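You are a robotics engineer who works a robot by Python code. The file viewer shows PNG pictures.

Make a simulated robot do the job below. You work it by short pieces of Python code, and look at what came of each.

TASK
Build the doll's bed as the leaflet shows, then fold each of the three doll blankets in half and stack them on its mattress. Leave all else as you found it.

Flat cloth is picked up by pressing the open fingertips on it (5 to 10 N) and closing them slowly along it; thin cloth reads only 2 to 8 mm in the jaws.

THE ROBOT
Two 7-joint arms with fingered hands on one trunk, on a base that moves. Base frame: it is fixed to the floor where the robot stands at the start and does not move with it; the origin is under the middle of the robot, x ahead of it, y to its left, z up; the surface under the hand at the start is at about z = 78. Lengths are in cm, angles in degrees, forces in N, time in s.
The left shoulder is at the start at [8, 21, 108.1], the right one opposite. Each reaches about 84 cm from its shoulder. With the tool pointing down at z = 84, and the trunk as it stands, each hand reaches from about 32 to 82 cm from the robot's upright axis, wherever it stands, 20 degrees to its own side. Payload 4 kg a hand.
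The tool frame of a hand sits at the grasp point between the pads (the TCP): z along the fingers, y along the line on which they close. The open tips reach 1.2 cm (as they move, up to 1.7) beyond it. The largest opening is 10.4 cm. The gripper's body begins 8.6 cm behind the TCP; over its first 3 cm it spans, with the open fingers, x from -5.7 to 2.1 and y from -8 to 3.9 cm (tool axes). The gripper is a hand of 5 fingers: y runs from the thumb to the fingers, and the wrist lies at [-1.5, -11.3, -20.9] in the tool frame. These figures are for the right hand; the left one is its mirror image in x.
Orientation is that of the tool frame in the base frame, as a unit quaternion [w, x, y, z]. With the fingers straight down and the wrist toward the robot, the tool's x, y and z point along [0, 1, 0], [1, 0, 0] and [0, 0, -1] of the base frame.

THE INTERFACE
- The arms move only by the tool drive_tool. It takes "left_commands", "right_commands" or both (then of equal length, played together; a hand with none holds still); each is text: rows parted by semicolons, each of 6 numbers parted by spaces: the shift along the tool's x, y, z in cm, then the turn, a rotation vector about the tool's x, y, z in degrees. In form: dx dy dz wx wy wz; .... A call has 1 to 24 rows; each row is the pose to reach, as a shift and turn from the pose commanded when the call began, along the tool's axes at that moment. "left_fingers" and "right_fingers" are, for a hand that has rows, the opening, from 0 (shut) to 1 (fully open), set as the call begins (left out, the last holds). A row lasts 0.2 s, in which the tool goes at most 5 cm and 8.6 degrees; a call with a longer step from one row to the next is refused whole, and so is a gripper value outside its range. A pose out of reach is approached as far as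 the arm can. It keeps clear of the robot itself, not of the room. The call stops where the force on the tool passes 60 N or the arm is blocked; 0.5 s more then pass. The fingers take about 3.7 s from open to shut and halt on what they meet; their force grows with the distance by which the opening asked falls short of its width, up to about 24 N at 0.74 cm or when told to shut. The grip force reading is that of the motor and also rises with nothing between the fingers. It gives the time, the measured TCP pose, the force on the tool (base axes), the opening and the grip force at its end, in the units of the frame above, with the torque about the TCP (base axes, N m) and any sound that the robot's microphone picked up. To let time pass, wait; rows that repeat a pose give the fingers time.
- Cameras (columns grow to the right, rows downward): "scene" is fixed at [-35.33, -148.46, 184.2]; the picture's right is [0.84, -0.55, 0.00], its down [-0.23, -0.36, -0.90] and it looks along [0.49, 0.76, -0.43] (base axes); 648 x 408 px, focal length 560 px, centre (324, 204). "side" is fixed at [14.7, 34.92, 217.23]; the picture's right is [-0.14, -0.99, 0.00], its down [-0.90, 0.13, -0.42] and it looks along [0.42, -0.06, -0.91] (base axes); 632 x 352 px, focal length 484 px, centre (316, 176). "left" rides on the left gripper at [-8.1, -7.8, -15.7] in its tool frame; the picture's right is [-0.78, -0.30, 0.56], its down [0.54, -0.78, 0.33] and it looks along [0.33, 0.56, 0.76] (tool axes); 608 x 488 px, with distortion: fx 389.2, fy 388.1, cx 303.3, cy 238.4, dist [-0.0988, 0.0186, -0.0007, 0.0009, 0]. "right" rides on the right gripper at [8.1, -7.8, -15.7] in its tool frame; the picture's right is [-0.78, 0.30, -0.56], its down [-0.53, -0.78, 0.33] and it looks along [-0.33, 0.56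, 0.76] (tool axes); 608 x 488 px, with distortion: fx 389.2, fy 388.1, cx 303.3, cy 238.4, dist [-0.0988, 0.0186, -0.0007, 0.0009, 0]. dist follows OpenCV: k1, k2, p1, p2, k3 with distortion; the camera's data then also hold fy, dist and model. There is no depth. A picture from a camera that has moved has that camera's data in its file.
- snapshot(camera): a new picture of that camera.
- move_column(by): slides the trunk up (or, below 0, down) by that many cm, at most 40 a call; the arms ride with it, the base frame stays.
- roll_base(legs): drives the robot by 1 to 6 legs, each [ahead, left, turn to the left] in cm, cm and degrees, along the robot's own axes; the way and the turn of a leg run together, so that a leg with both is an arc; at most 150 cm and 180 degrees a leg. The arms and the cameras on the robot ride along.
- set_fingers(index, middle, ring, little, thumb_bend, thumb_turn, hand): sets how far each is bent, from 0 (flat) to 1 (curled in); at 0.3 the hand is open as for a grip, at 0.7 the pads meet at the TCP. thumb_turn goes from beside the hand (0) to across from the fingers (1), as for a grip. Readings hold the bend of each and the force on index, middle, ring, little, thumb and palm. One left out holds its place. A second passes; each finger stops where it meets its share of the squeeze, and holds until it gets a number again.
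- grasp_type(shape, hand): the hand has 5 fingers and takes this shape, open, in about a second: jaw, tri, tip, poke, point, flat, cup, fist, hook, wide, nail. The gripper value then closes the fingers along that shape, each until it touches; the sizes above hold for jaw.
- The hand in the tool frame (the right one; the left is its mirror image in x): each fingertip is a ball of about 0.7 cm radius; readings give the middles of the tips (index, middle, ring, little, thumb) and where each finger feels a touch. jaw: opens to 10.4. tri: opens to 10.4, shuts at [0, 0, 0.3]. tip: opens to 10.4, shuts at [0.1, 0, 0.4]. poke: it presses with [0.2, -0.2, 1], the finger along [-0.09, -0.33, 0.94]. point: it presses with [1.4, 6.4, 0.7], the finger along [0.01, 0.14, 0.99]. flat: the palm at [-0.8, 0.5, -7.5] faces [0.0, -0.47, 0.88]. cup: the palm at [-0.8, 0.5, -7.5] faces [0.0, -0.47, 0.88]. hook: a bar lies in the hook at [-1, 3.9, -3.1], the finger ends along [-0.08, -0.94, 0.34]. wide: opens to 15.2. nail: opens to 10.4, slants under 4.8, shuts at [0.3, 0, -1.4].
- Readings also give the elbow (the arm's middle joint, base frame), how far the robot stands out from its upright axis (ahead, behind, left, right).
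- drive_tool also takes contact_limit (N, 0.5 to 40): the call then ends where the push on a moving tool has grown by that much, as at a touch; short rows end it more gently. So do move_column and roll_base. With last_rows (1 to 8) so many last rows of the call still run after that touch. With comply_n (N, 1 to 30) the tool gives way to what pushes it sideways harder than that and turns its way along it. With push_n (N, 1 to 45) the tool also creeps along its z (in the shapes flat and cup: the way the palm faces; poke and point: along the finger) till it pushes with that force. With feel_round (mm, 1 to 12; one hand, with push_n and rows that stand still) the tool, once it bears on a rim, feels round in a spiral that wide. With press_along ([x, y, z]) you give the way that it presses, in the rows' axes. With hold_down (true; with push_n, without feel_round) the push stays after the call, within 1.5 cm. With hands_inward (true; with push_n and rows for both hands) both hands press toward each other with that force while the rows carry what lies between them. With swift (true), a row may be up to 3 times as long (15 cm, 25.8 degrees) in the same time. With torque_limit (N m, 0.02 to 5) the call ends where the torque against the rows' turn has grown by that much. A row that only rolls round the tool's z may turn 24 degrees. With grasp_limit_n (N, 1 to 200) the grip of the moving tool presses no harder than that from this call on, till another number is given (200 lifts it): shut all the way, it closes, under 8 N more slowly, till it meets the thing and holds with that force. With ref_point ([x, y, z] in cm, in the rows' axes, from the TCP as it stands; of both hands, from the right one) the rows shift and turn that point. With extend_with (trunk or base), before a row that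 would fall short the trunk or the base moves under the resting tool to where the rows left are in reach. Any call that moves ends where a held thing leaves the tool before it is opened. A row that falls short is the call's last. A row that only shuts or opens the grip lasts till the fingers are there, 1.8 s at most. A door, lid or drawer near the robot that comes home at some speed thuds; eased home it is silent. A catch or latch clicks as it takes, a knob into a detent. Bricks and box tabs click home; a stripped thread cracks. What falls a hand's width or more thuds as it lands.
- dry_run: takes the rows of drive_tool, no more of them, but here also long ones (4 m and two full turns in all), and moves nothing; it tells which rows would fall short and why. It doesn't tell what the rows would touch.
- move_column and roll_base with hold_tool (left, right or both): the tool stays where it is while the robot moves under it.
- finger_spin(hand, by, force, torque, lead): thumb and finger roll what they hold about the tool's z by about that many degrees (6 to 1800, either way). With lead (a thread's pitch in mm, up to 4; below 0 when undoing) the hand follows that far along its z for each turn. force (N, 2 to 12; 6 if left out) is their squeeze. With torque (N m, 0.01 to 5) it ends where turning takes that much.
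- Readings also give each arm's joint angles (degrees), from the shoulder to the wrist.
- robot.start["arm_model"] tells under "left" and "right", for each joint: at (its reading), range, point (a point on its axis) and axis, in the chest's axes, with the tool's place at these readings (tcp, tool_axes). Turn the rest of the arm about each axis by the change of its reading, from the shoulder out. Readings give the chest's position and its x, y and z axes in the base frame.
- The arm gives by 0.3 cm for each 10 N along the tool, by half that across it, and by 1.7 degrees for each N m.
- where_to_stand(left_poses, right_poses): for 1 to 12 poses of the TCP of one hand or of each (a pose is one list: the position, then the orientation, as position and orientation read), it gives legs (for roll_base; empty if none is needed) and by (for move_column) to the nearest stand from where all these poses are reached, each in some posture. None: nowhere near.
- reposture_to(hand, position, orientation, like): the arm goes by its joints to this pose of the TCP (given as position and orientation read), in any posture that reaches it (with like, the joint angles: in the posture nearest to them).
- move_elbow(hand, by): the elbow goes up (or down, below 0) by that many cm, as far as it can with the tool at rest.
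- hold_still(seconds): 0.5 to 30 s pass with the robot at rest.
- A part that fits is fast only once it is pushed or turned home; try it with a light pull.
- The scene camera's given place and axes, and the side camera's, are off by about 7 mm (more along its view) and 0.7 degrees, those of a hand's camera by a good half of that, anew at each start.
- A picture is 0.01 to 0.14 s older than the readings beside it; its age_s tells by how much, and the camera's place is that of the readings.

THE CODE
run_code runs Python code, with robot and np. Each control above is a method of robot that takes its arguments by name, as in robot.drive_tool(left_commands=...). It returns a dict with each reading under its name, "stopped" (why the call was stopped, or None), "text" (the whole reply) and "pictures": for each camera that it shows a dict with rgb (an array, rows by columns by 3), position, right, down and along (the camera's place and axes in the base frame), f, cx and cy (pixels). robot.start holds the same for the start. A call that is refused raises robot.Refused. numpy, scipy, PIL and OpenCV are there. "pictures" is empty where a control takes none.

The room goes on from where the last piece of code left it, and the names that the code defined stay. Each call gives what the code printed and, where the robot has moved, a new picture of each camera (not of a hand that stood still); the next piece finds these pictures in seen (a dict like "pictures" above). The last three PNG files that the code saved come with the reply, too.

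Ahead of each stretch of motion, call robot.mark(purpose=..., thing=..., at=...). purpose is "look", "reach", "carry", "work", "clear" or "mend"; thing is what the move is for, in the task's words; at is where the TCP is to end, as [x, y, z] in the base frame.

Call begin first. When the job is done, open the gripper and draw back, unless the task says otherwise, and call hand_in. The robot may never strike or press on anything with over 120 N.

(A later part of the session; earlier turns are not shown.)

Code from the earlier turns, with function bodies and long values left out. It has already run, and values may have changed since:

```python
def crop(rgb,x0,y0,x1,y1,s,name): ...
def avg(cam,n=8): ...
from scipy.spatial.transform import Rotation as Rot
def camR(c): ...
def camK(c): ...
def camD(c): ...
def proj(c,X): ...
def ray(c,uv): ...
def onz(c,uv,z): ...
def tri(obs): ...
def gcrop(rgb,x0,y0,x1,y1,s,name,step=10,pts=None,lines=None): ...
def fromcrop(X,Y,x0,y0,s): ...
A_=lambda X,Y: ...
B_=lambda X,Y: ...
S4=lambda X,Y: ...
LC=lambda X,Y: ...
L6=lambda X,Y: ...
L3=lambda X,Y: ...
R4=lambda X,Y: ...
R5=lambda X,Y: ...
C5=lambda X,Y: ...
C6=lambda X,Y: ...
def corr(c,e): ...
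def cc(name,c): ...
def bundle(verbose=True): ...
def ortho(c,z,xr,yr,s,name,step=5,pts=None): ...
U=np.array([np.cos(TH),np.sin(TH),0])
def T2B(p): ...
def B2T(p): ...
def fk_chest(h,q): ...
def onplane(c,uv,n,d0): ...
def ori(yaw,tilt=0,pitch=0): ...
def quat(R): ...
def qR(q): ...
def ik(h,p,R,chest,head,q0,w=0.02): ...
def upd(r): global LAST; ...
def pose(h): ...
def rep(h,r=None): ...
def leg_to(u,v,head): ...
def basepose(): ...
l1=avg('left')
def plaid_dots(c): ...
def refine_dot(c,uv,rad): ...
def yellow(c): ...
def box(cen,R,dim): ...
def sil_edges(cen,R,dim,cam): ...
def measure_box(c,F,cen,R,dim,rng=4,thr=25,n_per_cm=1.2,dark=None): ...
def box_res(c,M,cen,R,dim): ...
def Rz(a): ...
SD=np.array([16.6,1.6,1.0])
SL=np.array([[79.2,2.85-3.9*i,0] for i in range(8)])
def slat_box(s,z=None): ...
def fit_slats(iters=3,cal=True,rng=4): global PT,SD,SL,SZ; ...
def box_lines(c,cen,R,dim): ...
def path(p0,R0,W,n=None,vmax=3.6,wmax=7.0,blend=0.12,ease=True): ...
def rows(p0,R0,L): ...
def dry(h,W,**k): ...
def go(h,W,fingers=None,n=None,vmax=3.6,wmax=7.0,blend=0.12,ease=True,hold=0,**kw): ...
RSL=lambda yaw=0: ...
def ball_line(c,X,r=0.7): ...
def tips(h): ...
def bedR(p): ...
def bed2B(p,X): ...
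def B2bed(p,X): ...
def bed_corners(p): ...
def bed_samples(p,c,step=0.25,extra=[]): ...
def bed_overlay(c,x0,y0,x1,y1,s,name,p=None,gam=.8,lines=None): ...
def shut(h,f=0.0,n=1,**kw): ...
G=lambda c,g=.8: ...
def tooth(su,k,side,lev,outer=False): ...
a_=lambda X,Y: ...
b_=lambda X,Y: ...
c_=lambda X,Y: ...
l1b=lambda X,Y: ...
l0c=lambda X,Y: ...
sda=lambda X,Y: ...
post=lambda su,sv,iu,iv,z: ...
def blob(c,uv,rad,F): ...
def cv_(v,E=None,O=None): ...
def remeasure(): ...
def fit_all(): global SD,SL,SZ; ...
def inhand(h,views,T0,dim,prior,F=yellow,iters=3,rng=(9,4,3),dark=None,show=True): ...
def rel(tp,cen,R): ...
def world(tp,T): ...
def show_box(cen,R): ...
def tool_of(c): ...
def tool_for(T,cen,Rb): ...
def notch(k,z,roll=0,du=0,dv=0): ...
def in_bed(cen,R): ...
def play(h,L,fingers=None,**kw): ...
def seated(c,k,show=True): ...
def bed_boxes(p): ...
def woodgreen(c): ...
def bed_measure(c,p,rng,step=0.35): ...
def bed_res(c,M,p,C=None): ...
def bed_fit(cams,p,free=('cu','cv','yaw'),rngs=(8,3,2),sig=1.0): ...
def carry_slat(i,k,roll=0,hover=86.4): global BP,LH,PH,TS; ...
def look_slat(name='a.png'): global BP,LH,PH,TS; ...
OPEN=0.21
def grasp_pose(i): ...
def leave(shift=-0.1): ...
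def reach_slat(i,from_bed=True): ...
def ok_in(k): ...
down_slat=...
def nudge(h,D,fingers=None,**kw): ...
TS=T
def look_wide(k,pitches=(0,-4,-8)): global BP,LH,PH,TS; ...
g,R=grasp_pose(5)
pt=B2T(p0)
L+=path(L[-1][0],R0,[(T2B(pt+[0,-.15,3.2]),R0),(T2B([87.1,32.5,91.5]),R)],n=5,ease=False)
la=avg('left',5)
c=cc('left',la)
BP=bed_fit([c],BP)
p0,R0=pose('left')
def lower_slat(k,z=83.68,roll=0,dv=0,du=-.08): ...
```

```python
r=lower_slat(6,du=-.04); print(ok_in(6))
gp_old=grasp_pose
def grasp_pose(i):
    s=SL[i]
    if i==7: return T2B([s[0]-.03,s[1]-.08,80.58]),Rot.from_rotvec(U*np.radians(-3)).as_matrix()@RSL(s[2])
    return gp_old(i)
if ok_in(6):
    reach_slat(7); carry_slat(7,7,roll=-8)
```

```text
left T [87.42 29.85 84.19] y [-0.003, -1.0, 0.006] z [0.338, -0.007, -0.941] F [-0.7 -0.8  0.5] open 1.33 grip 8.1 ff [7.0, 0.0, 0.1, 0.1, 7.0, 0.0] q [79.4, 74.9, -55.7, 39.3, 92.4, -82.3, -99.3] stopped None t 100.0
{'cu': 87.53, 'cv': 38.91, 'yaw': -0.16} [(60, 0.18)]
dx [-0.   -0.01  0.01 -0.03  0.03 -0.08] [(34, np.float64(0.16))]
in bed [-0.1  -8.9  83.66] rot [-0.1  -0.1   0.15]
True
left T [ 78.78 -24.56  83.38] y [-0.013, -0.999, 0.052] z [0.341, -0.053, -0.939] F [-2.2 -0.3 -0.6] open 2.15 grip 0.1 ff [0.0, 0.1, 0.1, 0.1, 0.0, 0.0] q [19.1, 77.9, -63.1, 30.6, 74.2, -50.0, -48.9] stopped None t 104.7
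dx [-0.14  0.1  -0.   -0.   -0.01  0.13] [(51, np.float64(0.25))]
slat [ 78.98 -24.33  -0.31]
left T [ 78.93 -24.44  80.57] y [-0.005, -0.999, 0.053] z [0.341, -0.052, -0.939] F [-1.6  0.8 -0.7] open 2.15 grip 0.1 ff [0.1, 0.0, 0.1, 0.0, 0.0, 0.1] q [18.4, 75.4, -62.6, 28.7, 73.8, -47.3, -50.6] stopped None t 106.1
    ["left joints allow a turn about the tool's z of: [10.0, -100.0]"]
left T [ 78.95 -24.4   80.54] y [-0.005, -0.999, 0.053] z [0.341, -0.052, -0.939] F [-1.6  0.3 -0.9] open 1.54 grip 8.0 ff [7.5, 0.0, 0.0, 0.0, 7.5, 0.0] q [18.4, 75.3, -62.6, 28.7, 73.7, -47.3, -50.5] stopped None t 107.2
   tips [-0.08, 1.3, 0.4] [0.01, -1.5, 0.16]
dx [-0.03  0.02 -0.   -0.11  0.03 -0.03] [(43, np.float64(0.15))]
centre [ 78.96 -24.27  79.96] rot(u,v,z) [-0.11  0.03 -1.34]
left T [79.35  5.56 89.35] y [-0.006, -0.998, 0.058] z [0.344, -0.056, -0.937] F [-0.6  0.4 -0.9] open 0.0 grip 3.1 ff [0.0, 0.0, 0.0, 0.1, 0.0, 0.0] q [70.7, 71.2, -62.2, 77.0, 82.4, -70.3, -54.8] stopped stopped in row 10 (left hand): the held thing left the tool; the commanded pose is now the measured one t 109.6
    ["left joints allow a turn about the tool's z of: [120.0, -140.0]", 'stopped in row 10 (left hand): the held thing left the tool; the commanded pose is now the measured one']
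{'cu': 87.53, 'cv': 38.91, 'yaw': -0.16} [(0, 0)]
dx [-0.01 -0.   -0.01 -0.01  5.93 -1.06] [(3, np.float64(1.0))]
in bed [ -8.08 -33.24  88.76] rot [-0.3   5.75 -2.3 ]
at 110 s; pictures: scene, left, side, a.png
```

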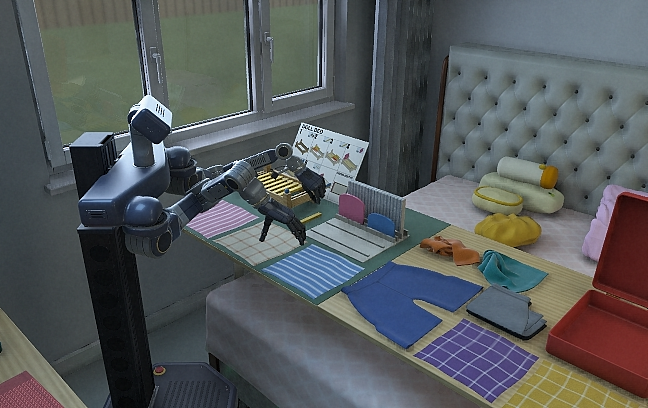

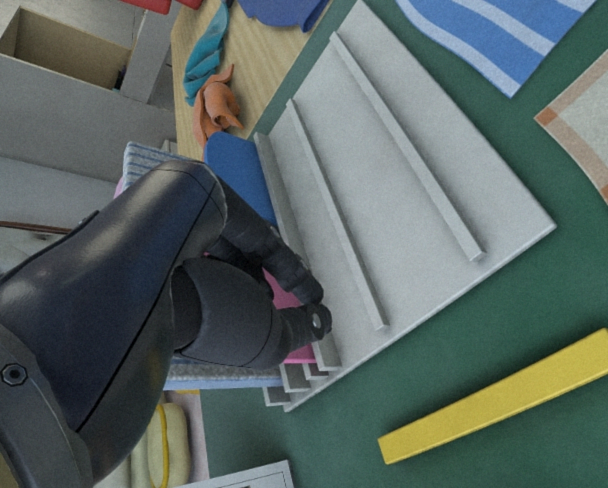

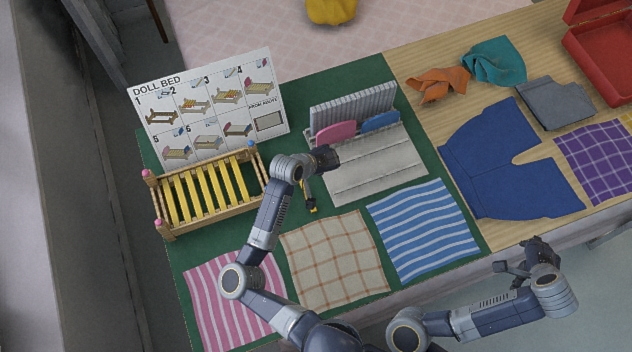

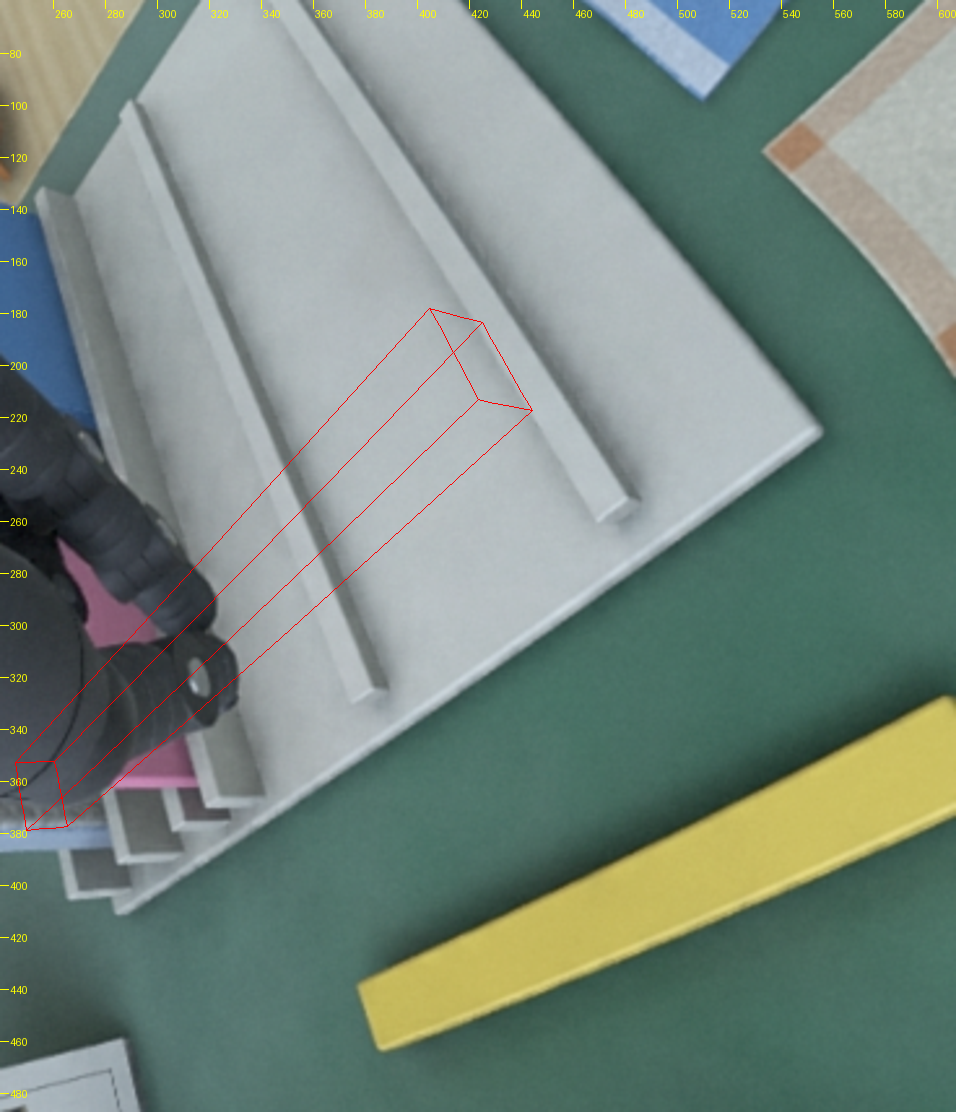

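```python
lb=LH; c=cc('left',lb); sdx=avg('side',5)
e=B2T(onz(c,[(381,450),(606,345)],79.1)); print(e)
d=e[0]-e[1]; yaw=np.degrees(np.arctan2(d[1],d[0])); cen=e[0]-d/np.linalg.norm(d)*8.25
I=(np.zeros(3),np.eye(3))
T=inhand('left',[(c,I,1.0),(cc('side',sdx),I,1.0)],slat_box([cen[0],cen[1],yaw],78.58),np.array([16.5,1.8,1.1]),np.array([.5,.5,.05,.5,.2,3]),rng=(10,5,3)); show_box(*T)
gcrop(lb['rgb'],340,280,608,488,4,'a.png',20,lines=box_lines(c,*T,SD))
gcrop(sdx['rgb'],140,120,350,250,6,'b.png',20,lines=box_lines(cc('side',sdx),*T,SD))
```

```text
[[87.79 11.76 79.1 ]
 [71.62 11.86 79.1 ]]
dx [ 0.01  0.11 -0.01 -0.23 -0.01 -0.31] [(66, np.float64(0.1)), (34, np.float64(1.14))]
centre [79.55 11.92 78.57] rot(u,v,z) [-0.23 -0.01 -0.65]
at 110 s; pictures: a.png, b.png
```

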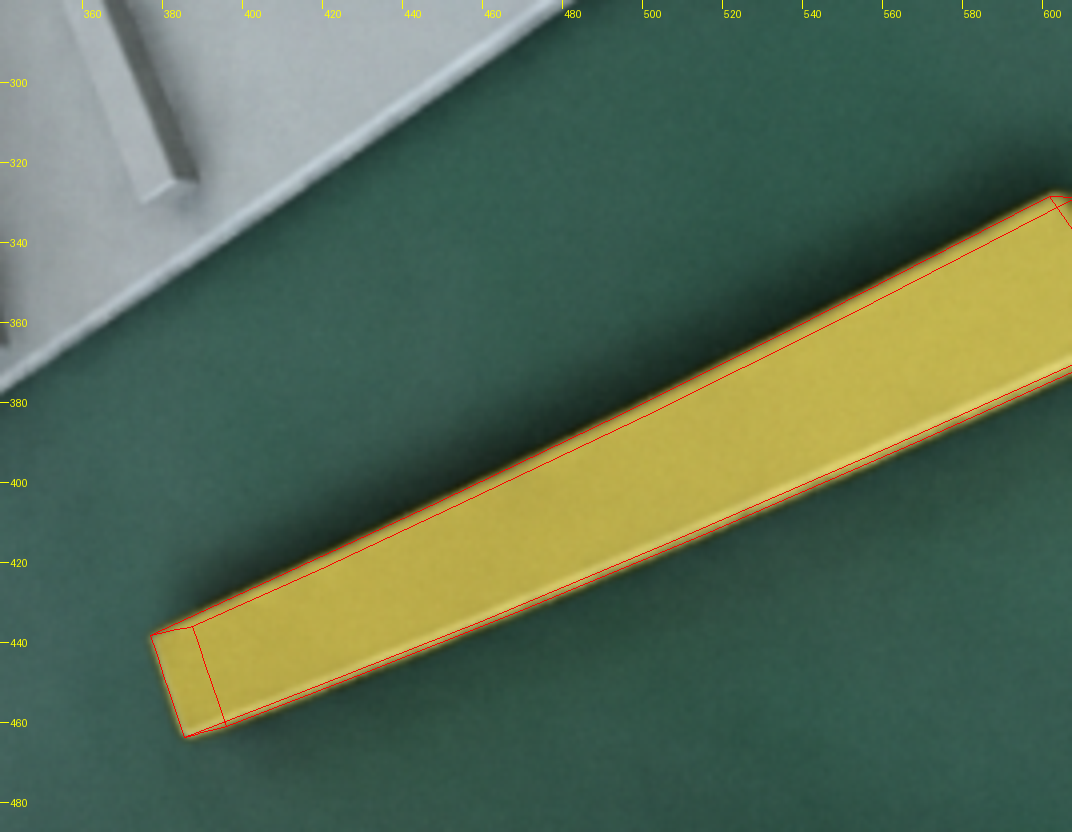

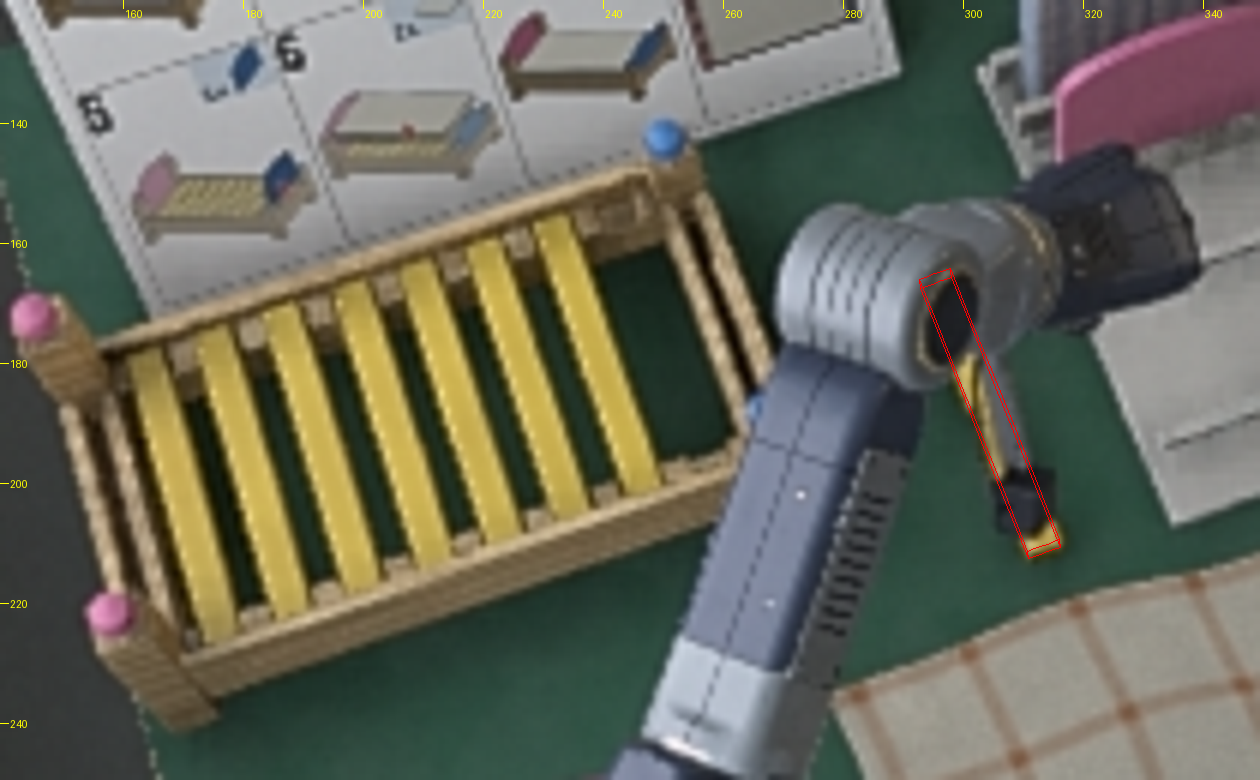

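```python
R8=Rot.from_rotvec(U*np.radians(-2.5)).as_matrix()@RSL(-.65); g=T2B([79.47,11.85,79.02])
robot.mark(purpose='mend',thing='eighth slat',at=g.tolist())
r=go('left',[(g+T2B([0,-1,6]),R8),(g+[0,0,2.5],R8)],fingers=0.26,n=7)
c=cc('left',avg('left',4))
T=inhand('left',[(c,I,1.0)],T,SD,np.array([.2,.2,.02,.2,.1,2]),rng=(6,3,3)); show_box(*T)
g=T[0]+T2B([-.03,-.08,0]); g[2]=79.02
r=play('left',[(g+[0,0,d],R8) for d in (1.8,1.1,.5,.2,0)],contact_limit=8)
r=shut('left',0.0,1,grasp_limit_n=8)
lc=avg('left',4); Pp=pose('left')
TS=inhand('left',[(cc('left',lc),Pp,1.0)],rel(Pp,*T),SD,np.array([.3,.3,.05,4,.5,5]),rng=(12,5,3)); cen,Rb=world(Pp,TS); show_box(cen,Rb)
print((tips('left')[[0,4]]-cen)@Rb,r['left_touch'])
```

```text
left T [79.48 11.9  81.51] y [-0.014, -0.999, 0.046] z [0.343, -0.048, -0.938] F [ 0.1 -1.7 -1.3] open 2.73 grip 0.1 ff [0.1, 0.0, 0.0, 0.1, 0.0, 0.1] q [79.6, 61.7, -65.4, 75.9, 81.9, -68.5, -68.4] stopped None t 111.4
    ["left joints allow a turn about the tool's z of: [120.0, -260.0]"]
dx [-0.11  0.02 -0.   -0.   -0.   -0.08] [(52, np.float64(0.09))]
centre [79.44 11.94 78.57] rot(u,v,z) [-0.23 -0.01 -0.73]
left T [79.3 11.9 79.3] y [-0.004, -0.999, 0.044] z [0.344, -0.042, -0.938] F [-1.3 -0.4  3.7] open 2.78 grip 0.1 ff [0.1, 0.0, 0.0, 0.0, 5.0, 0.1] q [79.9, 58.9, -66.3, 75.3, 80.1, -66.6, -69.7] stopped None t 112.9
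left T [79.38 11.97 79.27] y [-0.003, -0.999, 0.04] z [0.344, -0.038, -0.938] F [0.1 2.  3.5] open 1.36 grip 8.0 ff [6.7, 0.0, 0.1, 0.0, 11.4, 0.0] q [79.9, 59.0, -66.4, 75.3, 79.9, -66.6, -69.7] stopped None t 114.4
   tips [-0.09, 1.07, 0.4] [0.11, -1.73, 0.27]
dx [ 0.    0.41 -0.01  0.08 -0.01 -2.02] [(43, np.float64(0.19))]
centre [79.45 12.35 78.56] rot(u,v,z) [-0.15 -0.03 -2.75]
[[ 0.05 -1.47  0.34]
 [ 0.06  1.34  0.43]] [[-0.1, 0.73, 0.37], None, None, None, [-0.04, -1.43, 0.65]]
at 114 s; pictures: scene, left, side
```

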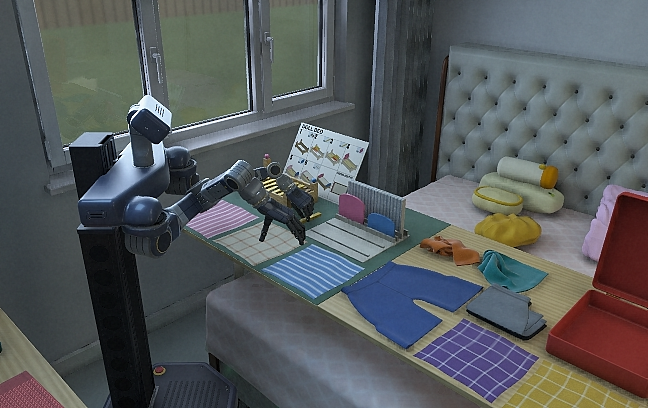

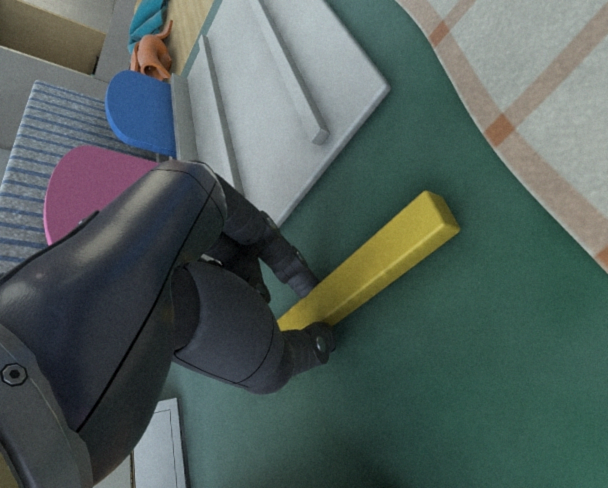

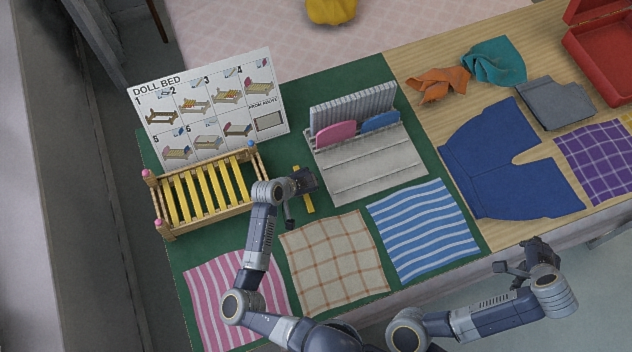

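```python
T_before=TS
r=nudge('left',[[0,0,.3],[0,0,.7],[0,0,1.2],[0,0,1.6],[0,0,1.8]],grasp_limit_n=6)
ld=avg('left',5); PH=pose('left')
TS=inhand('left',[(cc('left',ld),PH,1.0),(cc('side',avg('side',4)),PH,1.0)],TS,SD,np.array([.1,.1,.2,4,4,3]),rng=(10,5,3)); cen,Rb=world(PH,TS); show_box(cen,Rb)
print((tips('left')[[0,4]]-cen)@Rb,r['left_touch'])
gcrop(G(ld,.6),260,170,480,380,5,'a.png',20,lines=box_lines(cc('left',ld),cen,Rb,SD))
gcrop(G(lc,.6),260,170,480,380,5,'b.png',20)
```

```text
left T [79.34 11.88 80.79] y [-0.004, -0.999, 0.043] z [0.342, -0.042, -0.939] F [ 1.6 -0.1 -0.8] open 1.42 grip 3.3 ff [3.1, 0.1, 0.0, 0.0, 3.0, 0.0] q [79.7, 60.3, -65.2, 76.2, 80.5, -68.2, -68.3] stopped None t 115.7
dx [-0.05 -0.05 -0.02  2.66  0.25  3.44] [(43, np.float64(0.12)), (43, np.float64(0.19))]
centre [79.36 12.21 80.06] rot(u,v,z) [2.3  0.29 0.64]
[[ 0.03 -1.49  0.45]
 [ 0.12  1.31  0.39]] [[-0.12, 0.75, 0.34], None, None, None, [0.01, -1.13, 0.25]]
at 116 s; pictures: scene, left, side, a.png, b.png
```

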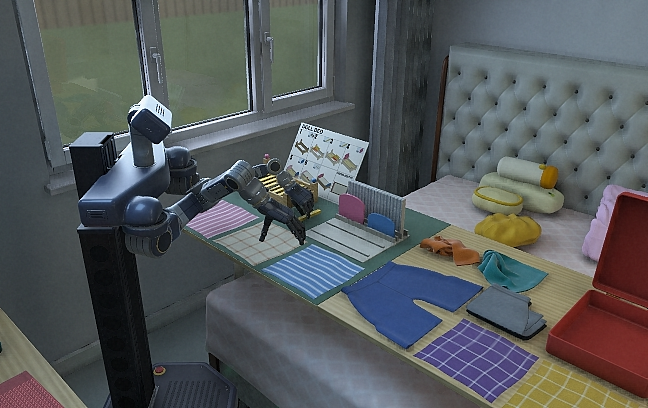

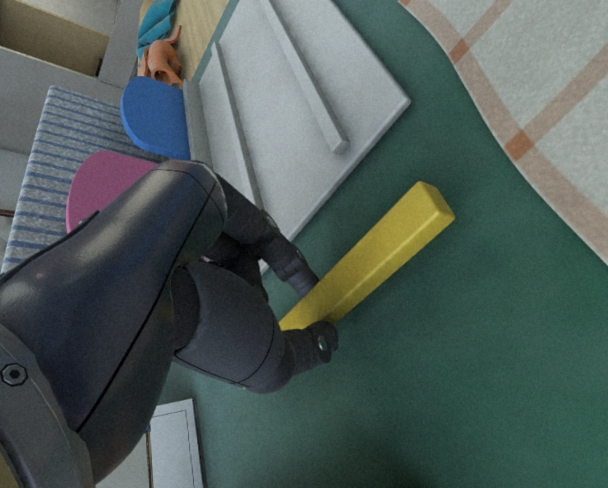

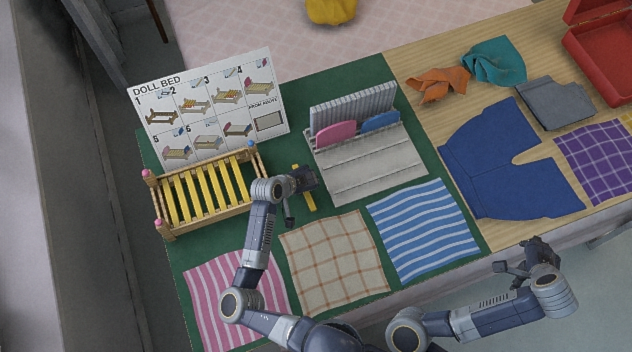

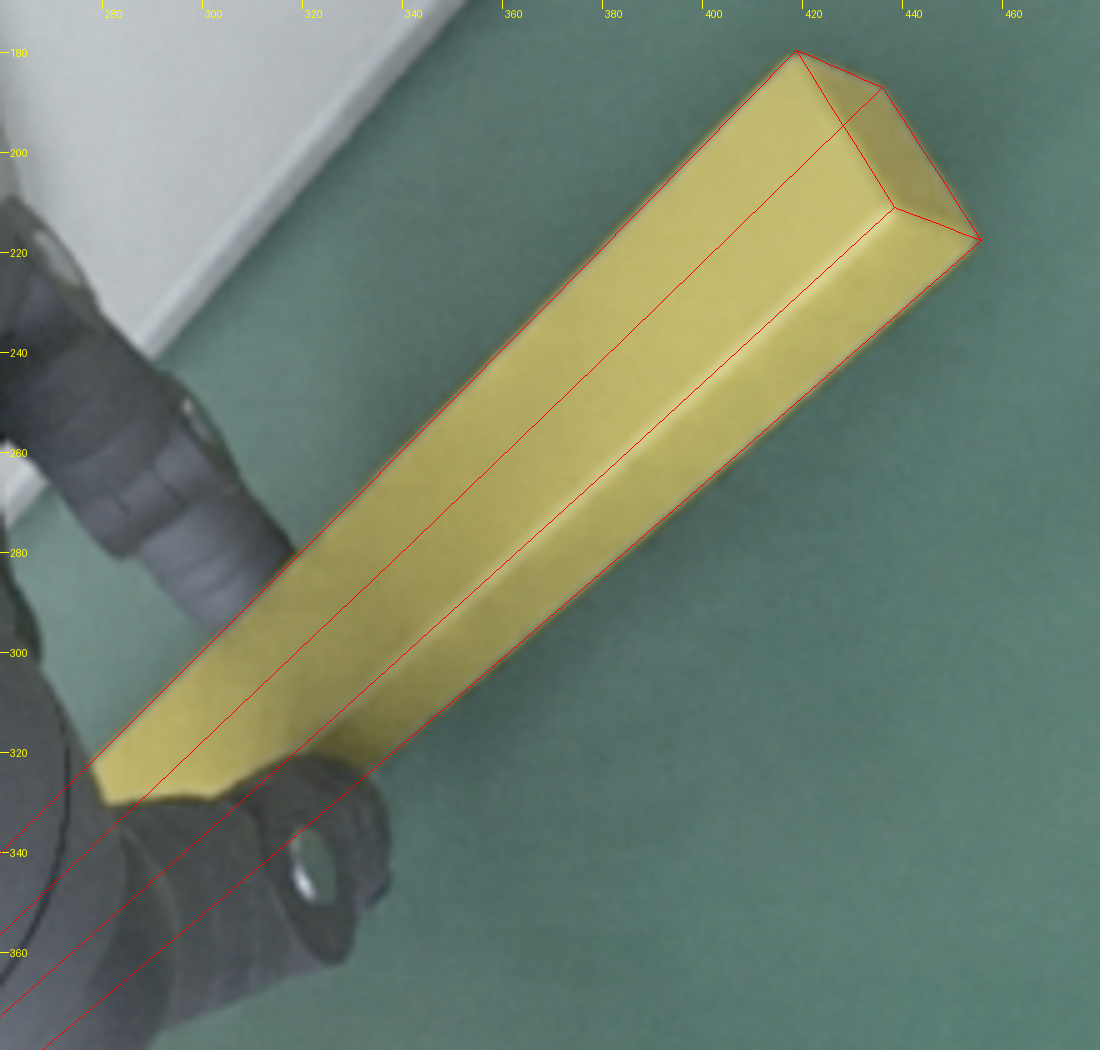

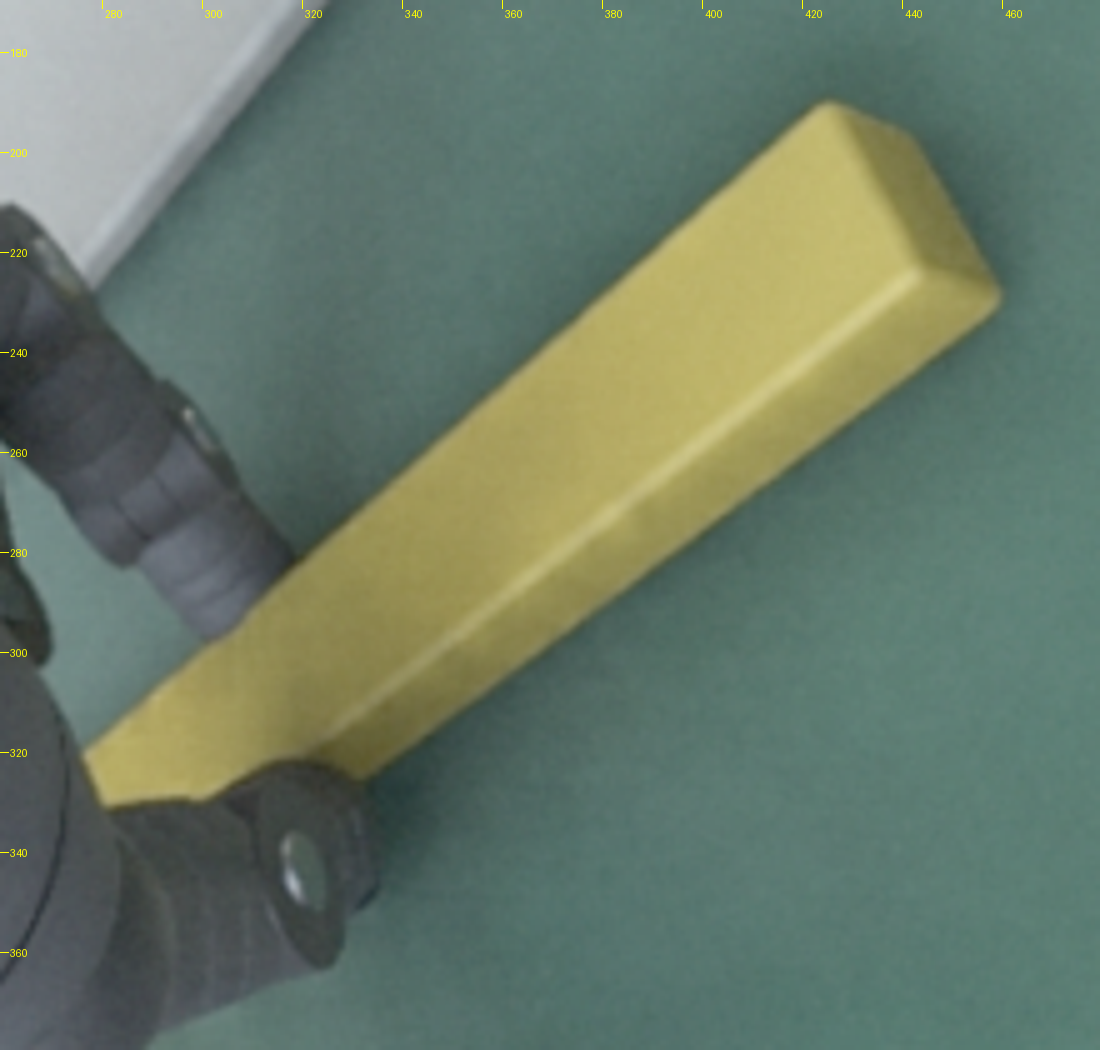

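```python
h=tool_for(TS,*notch(7,86.4,-7)); ht=B2T(h[0])
robot.mark(purpose='carry',thing='eighth slat',at=tool_for(TS,*notch(7,84.05,-7))[0].tolist())
p0,R0=pose('left')
r=go('left',[(p0+[0,0,4],R0),(T2B([83,16,92]),h[1])],vmax=3)
PH=pose('left'); T2_=inhand('left',[(cc('left',avg('left',4)),PH,1.0)],TS,SD,np.array([.1,.1,.2,4,4,3]),rng=(10,5,3)); print(T2_[0]-TS[0])
if r['stopped'] is None and np.linalg.norm(T2_[0]-TS[0])<0.12:
    TS=T2_; h=tool_for(TS,*notch(7,86.4,-7)); ht=B2T(h[0])
    r=go('left',[(T2B([86.8,23,92.6]),h[1]),(T2B([ht[0],ht[1]+.3,91]),h[1]),h],vmax=2.8,blend=.08)
    look_slat()
```

```text
left T [83.04 15.94 92.11] y [-0.02, -0.979, 0.203] z [0.34, -0.197, -0.92] F [-2.5 -1.5 -0.3] open 1.36 grip 3.2 ff [3.0, 0.0, 0.0, 0.0, 3.1, 0.0] q [78.7, 71.6, -53.1, 64.4, 95.5, -78.1, -74.9] stopped None t 117.4
    ["left joints allow a turn about the tool's z of: [100.0, -160.0]"]
dx [ 0.09 -0.01 -0.   -0.45 -0.67 -3.5 ] [(43, np.float64(0.14))]
[0.09 0.01 0.04]
left T [87.46 26.36 87.12] y [0.042, -0.98, 0.194] z [0.347, -0.168, -0.923] F [-0.2 -2.1  0.5] open 1.36 grip 2.6 ff [3.0, 0.0, 0.0, 0.1, 3.1, 0.1] q [79.9, 72.8, -51.6, 42.7, 97.7, -81.0, -94.0] stopped None t 119.2
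    ["left joints allow a turn about the tool's z of: [30.0, -240.0]"]
{'cu': 87.5, 'cv': 38.87, 'yaw': -0.07} [(69, 0.23)]
dx [-0.02 -0.01 -0.01  0.21 -0.16  2.99] [(37, np.float64(0.15))]
in bed [  0.06 -12.3   86.34] rot [-6.63 -0.5   2.86]
at 119 s; pictures: scene, left, side, a.png
```

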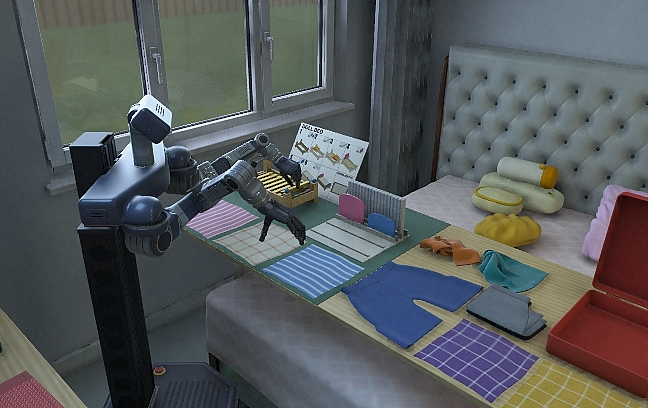

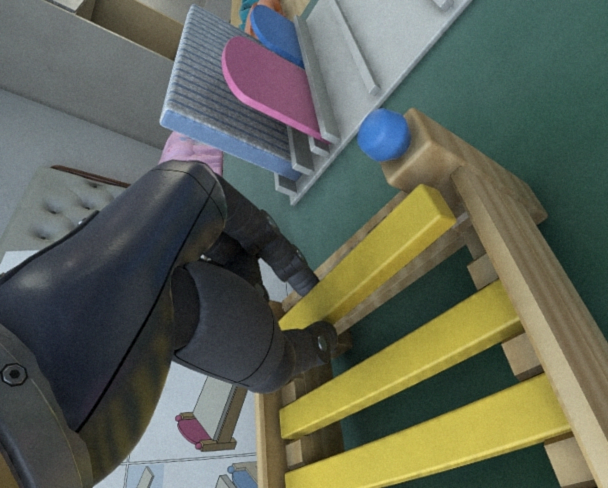

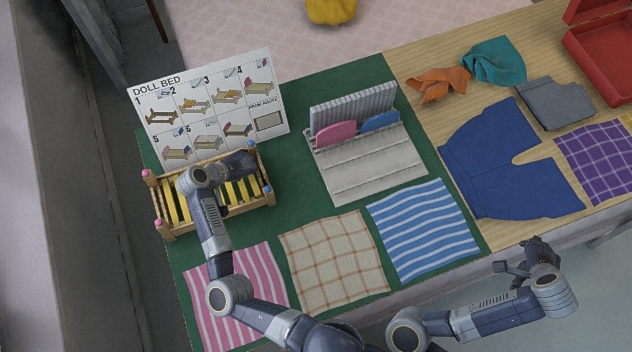

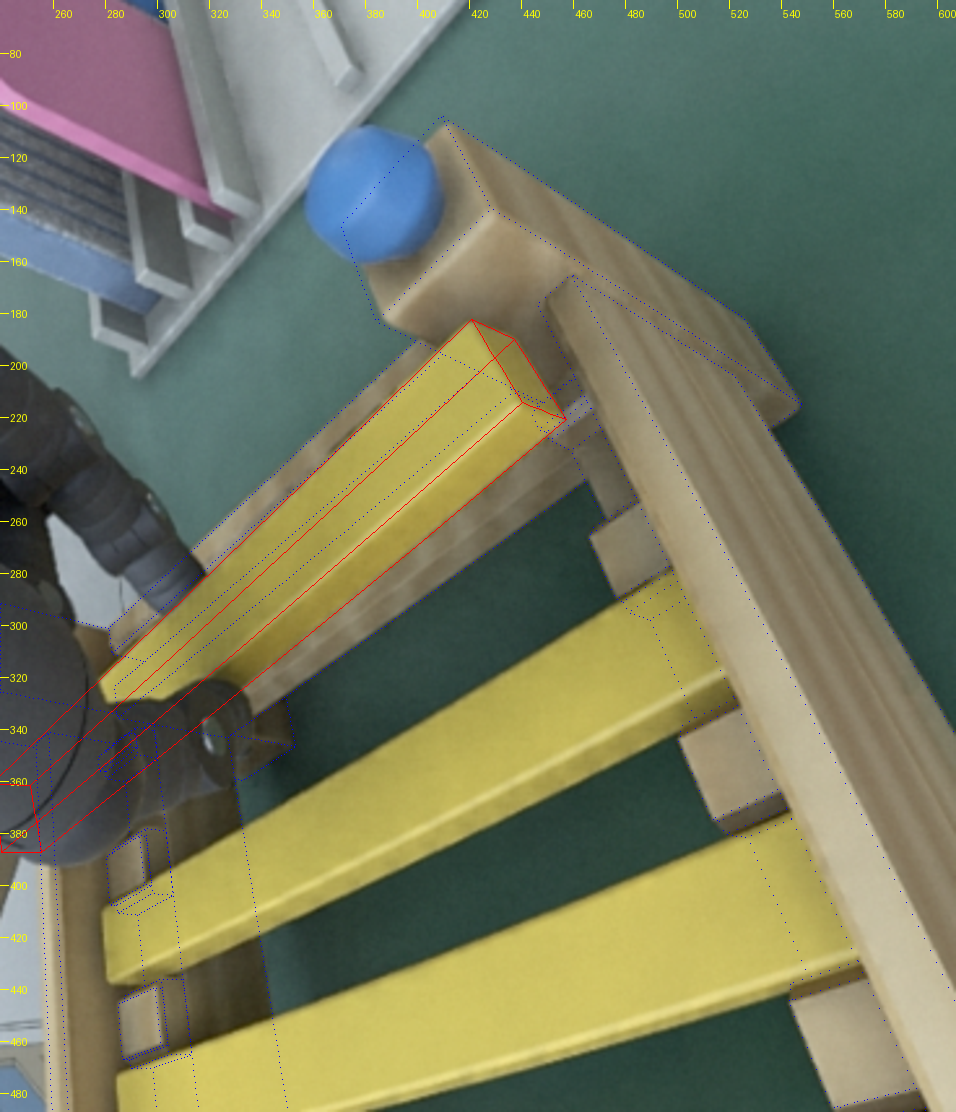

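```python
BP.update(cu=87.53,cv=38.89,yaw=-0.2); BP0=dict(BP)
r=play('left',[tool_for(TS,*notch(7,zz,-7,du=-.06)) for zz in [86.2,85.9,85.5,85.1,84.8,84.65]],contact_limit=9)
look_slat()
```

```text
left T [87.37 26.25 85.47] y [-0.005, -0.979, 0.203] z [0.326, -0.194, -0.925] F [ 1.9 -2.2 -0.3] open 1.36 grip 2.5 ff [3.0, 0.1, 0.0, 0.0, 3.0, 0.0] q [77.9, 72.6, -50.8, 37.6, 98.4, -83.2, -99.0] stopped None t 120.9
{'cu': 87.51, 'cv': 38.88, 'yaw': -0.13} [(47, 0.18)]
dx [-0.    0.01  0.   -0.28  0.33 -0.34] [(37, np.float64(0.13))]
in bed [ -0.02 -12.43  84.69] rot [-7.48  0.75 -0.3 ]
at 121 s; pictures: scene, left, side, a.png
```

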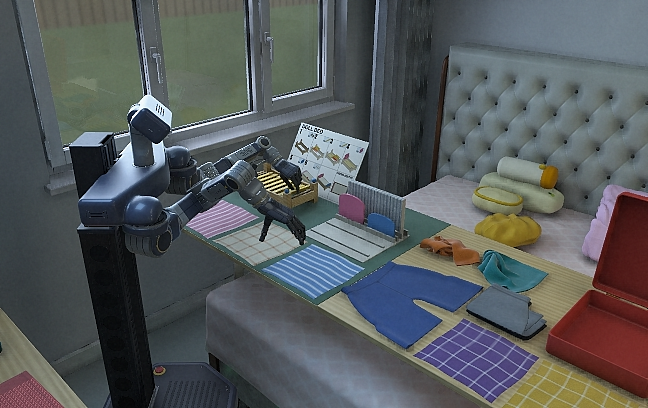

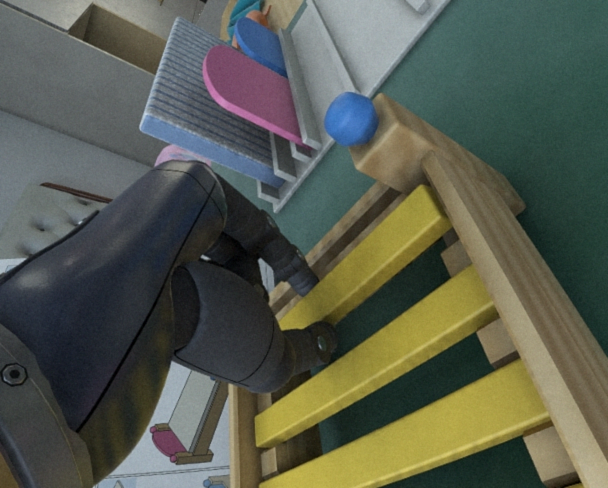

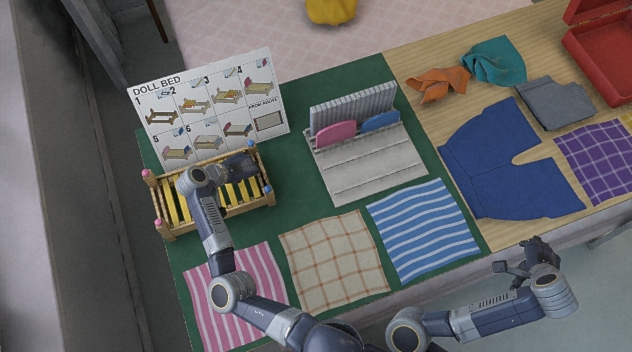

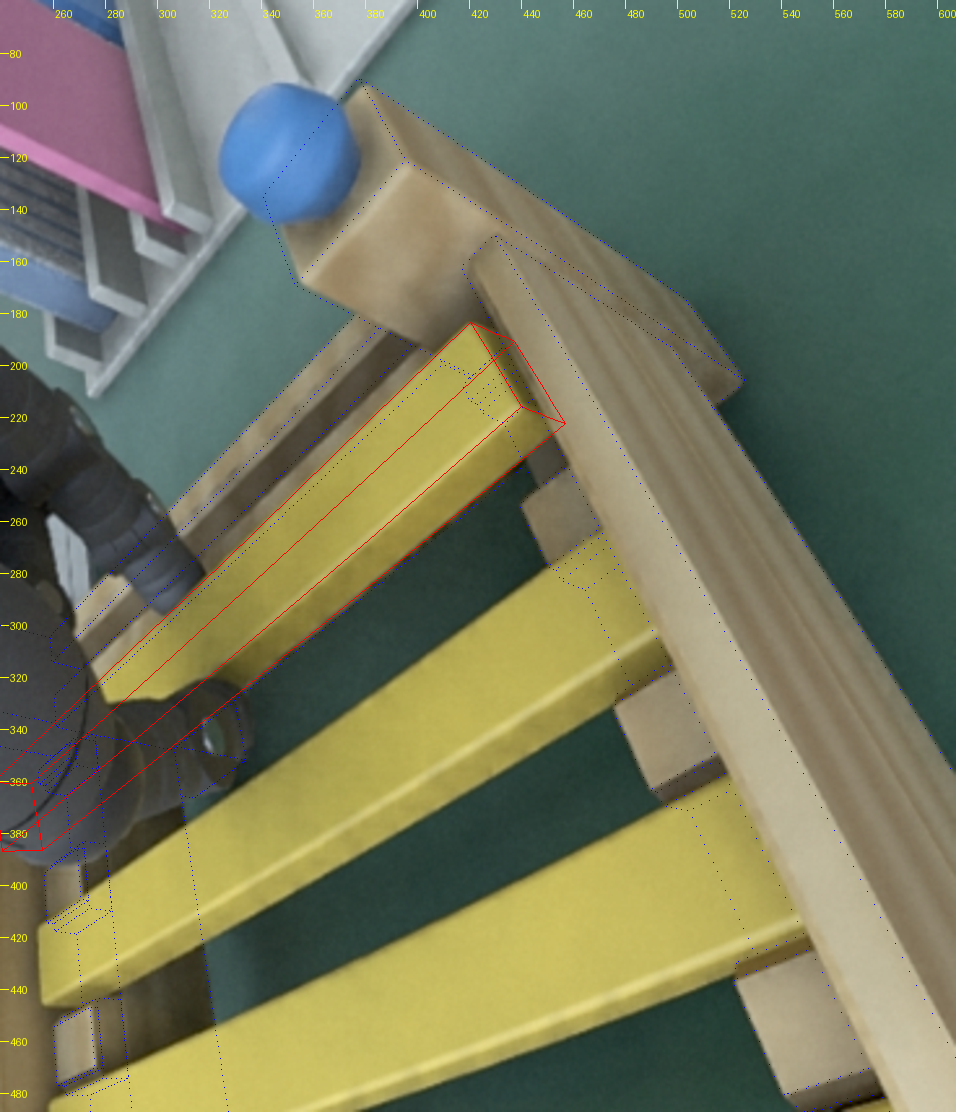

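```python
le=LH
r=play('left',[tool_for(TS,*notch(7,zz,-7,du=-.03,dv=.03)) for zz in [84.45,84.2,84.05]],contact_limit=9)
look_slat('c.png'); print(r['left_touch'])
sdE=avg('side',6); scE=avg('scene',6)
gcrop(G(le),130,0,360,220,5,'a.png',10)
gcrop(G(l1),190,0,370,200,6,'b.png',10)
```

```text
left T [87.29 26.28 85.  ] y [-0.006, -0.981, 0.193] z [0.338, -0.183, -0.923] F [ 0.  -1.2  2.5] open 1.36 grip 5.2 ff [4.1, 0.0, 0.0, 0.0, 3.8, 0.0] q [78.3, 71.8, -51.0, 38.9, 97.7, -82.3, -99.3] stopped None t 122.0
{'cu': 87.52, 'cv': 38.85, 'yaw': -0.1} [(43, 0.13)]
dx [-0.   -0.08  0.06 -0.22  0.2  -3.16] [(34, np.float64(0.14))]
in bed [ -0.12 -12.43  84.29] rot [-7.08  0.01 -3.47]
[[-0.08, 0.83, 0.43], None, None, None, [0.03, -1.0, 0.31]]
at 122 s; pictures: scene, left, side, c.png, a.png, b.png
```

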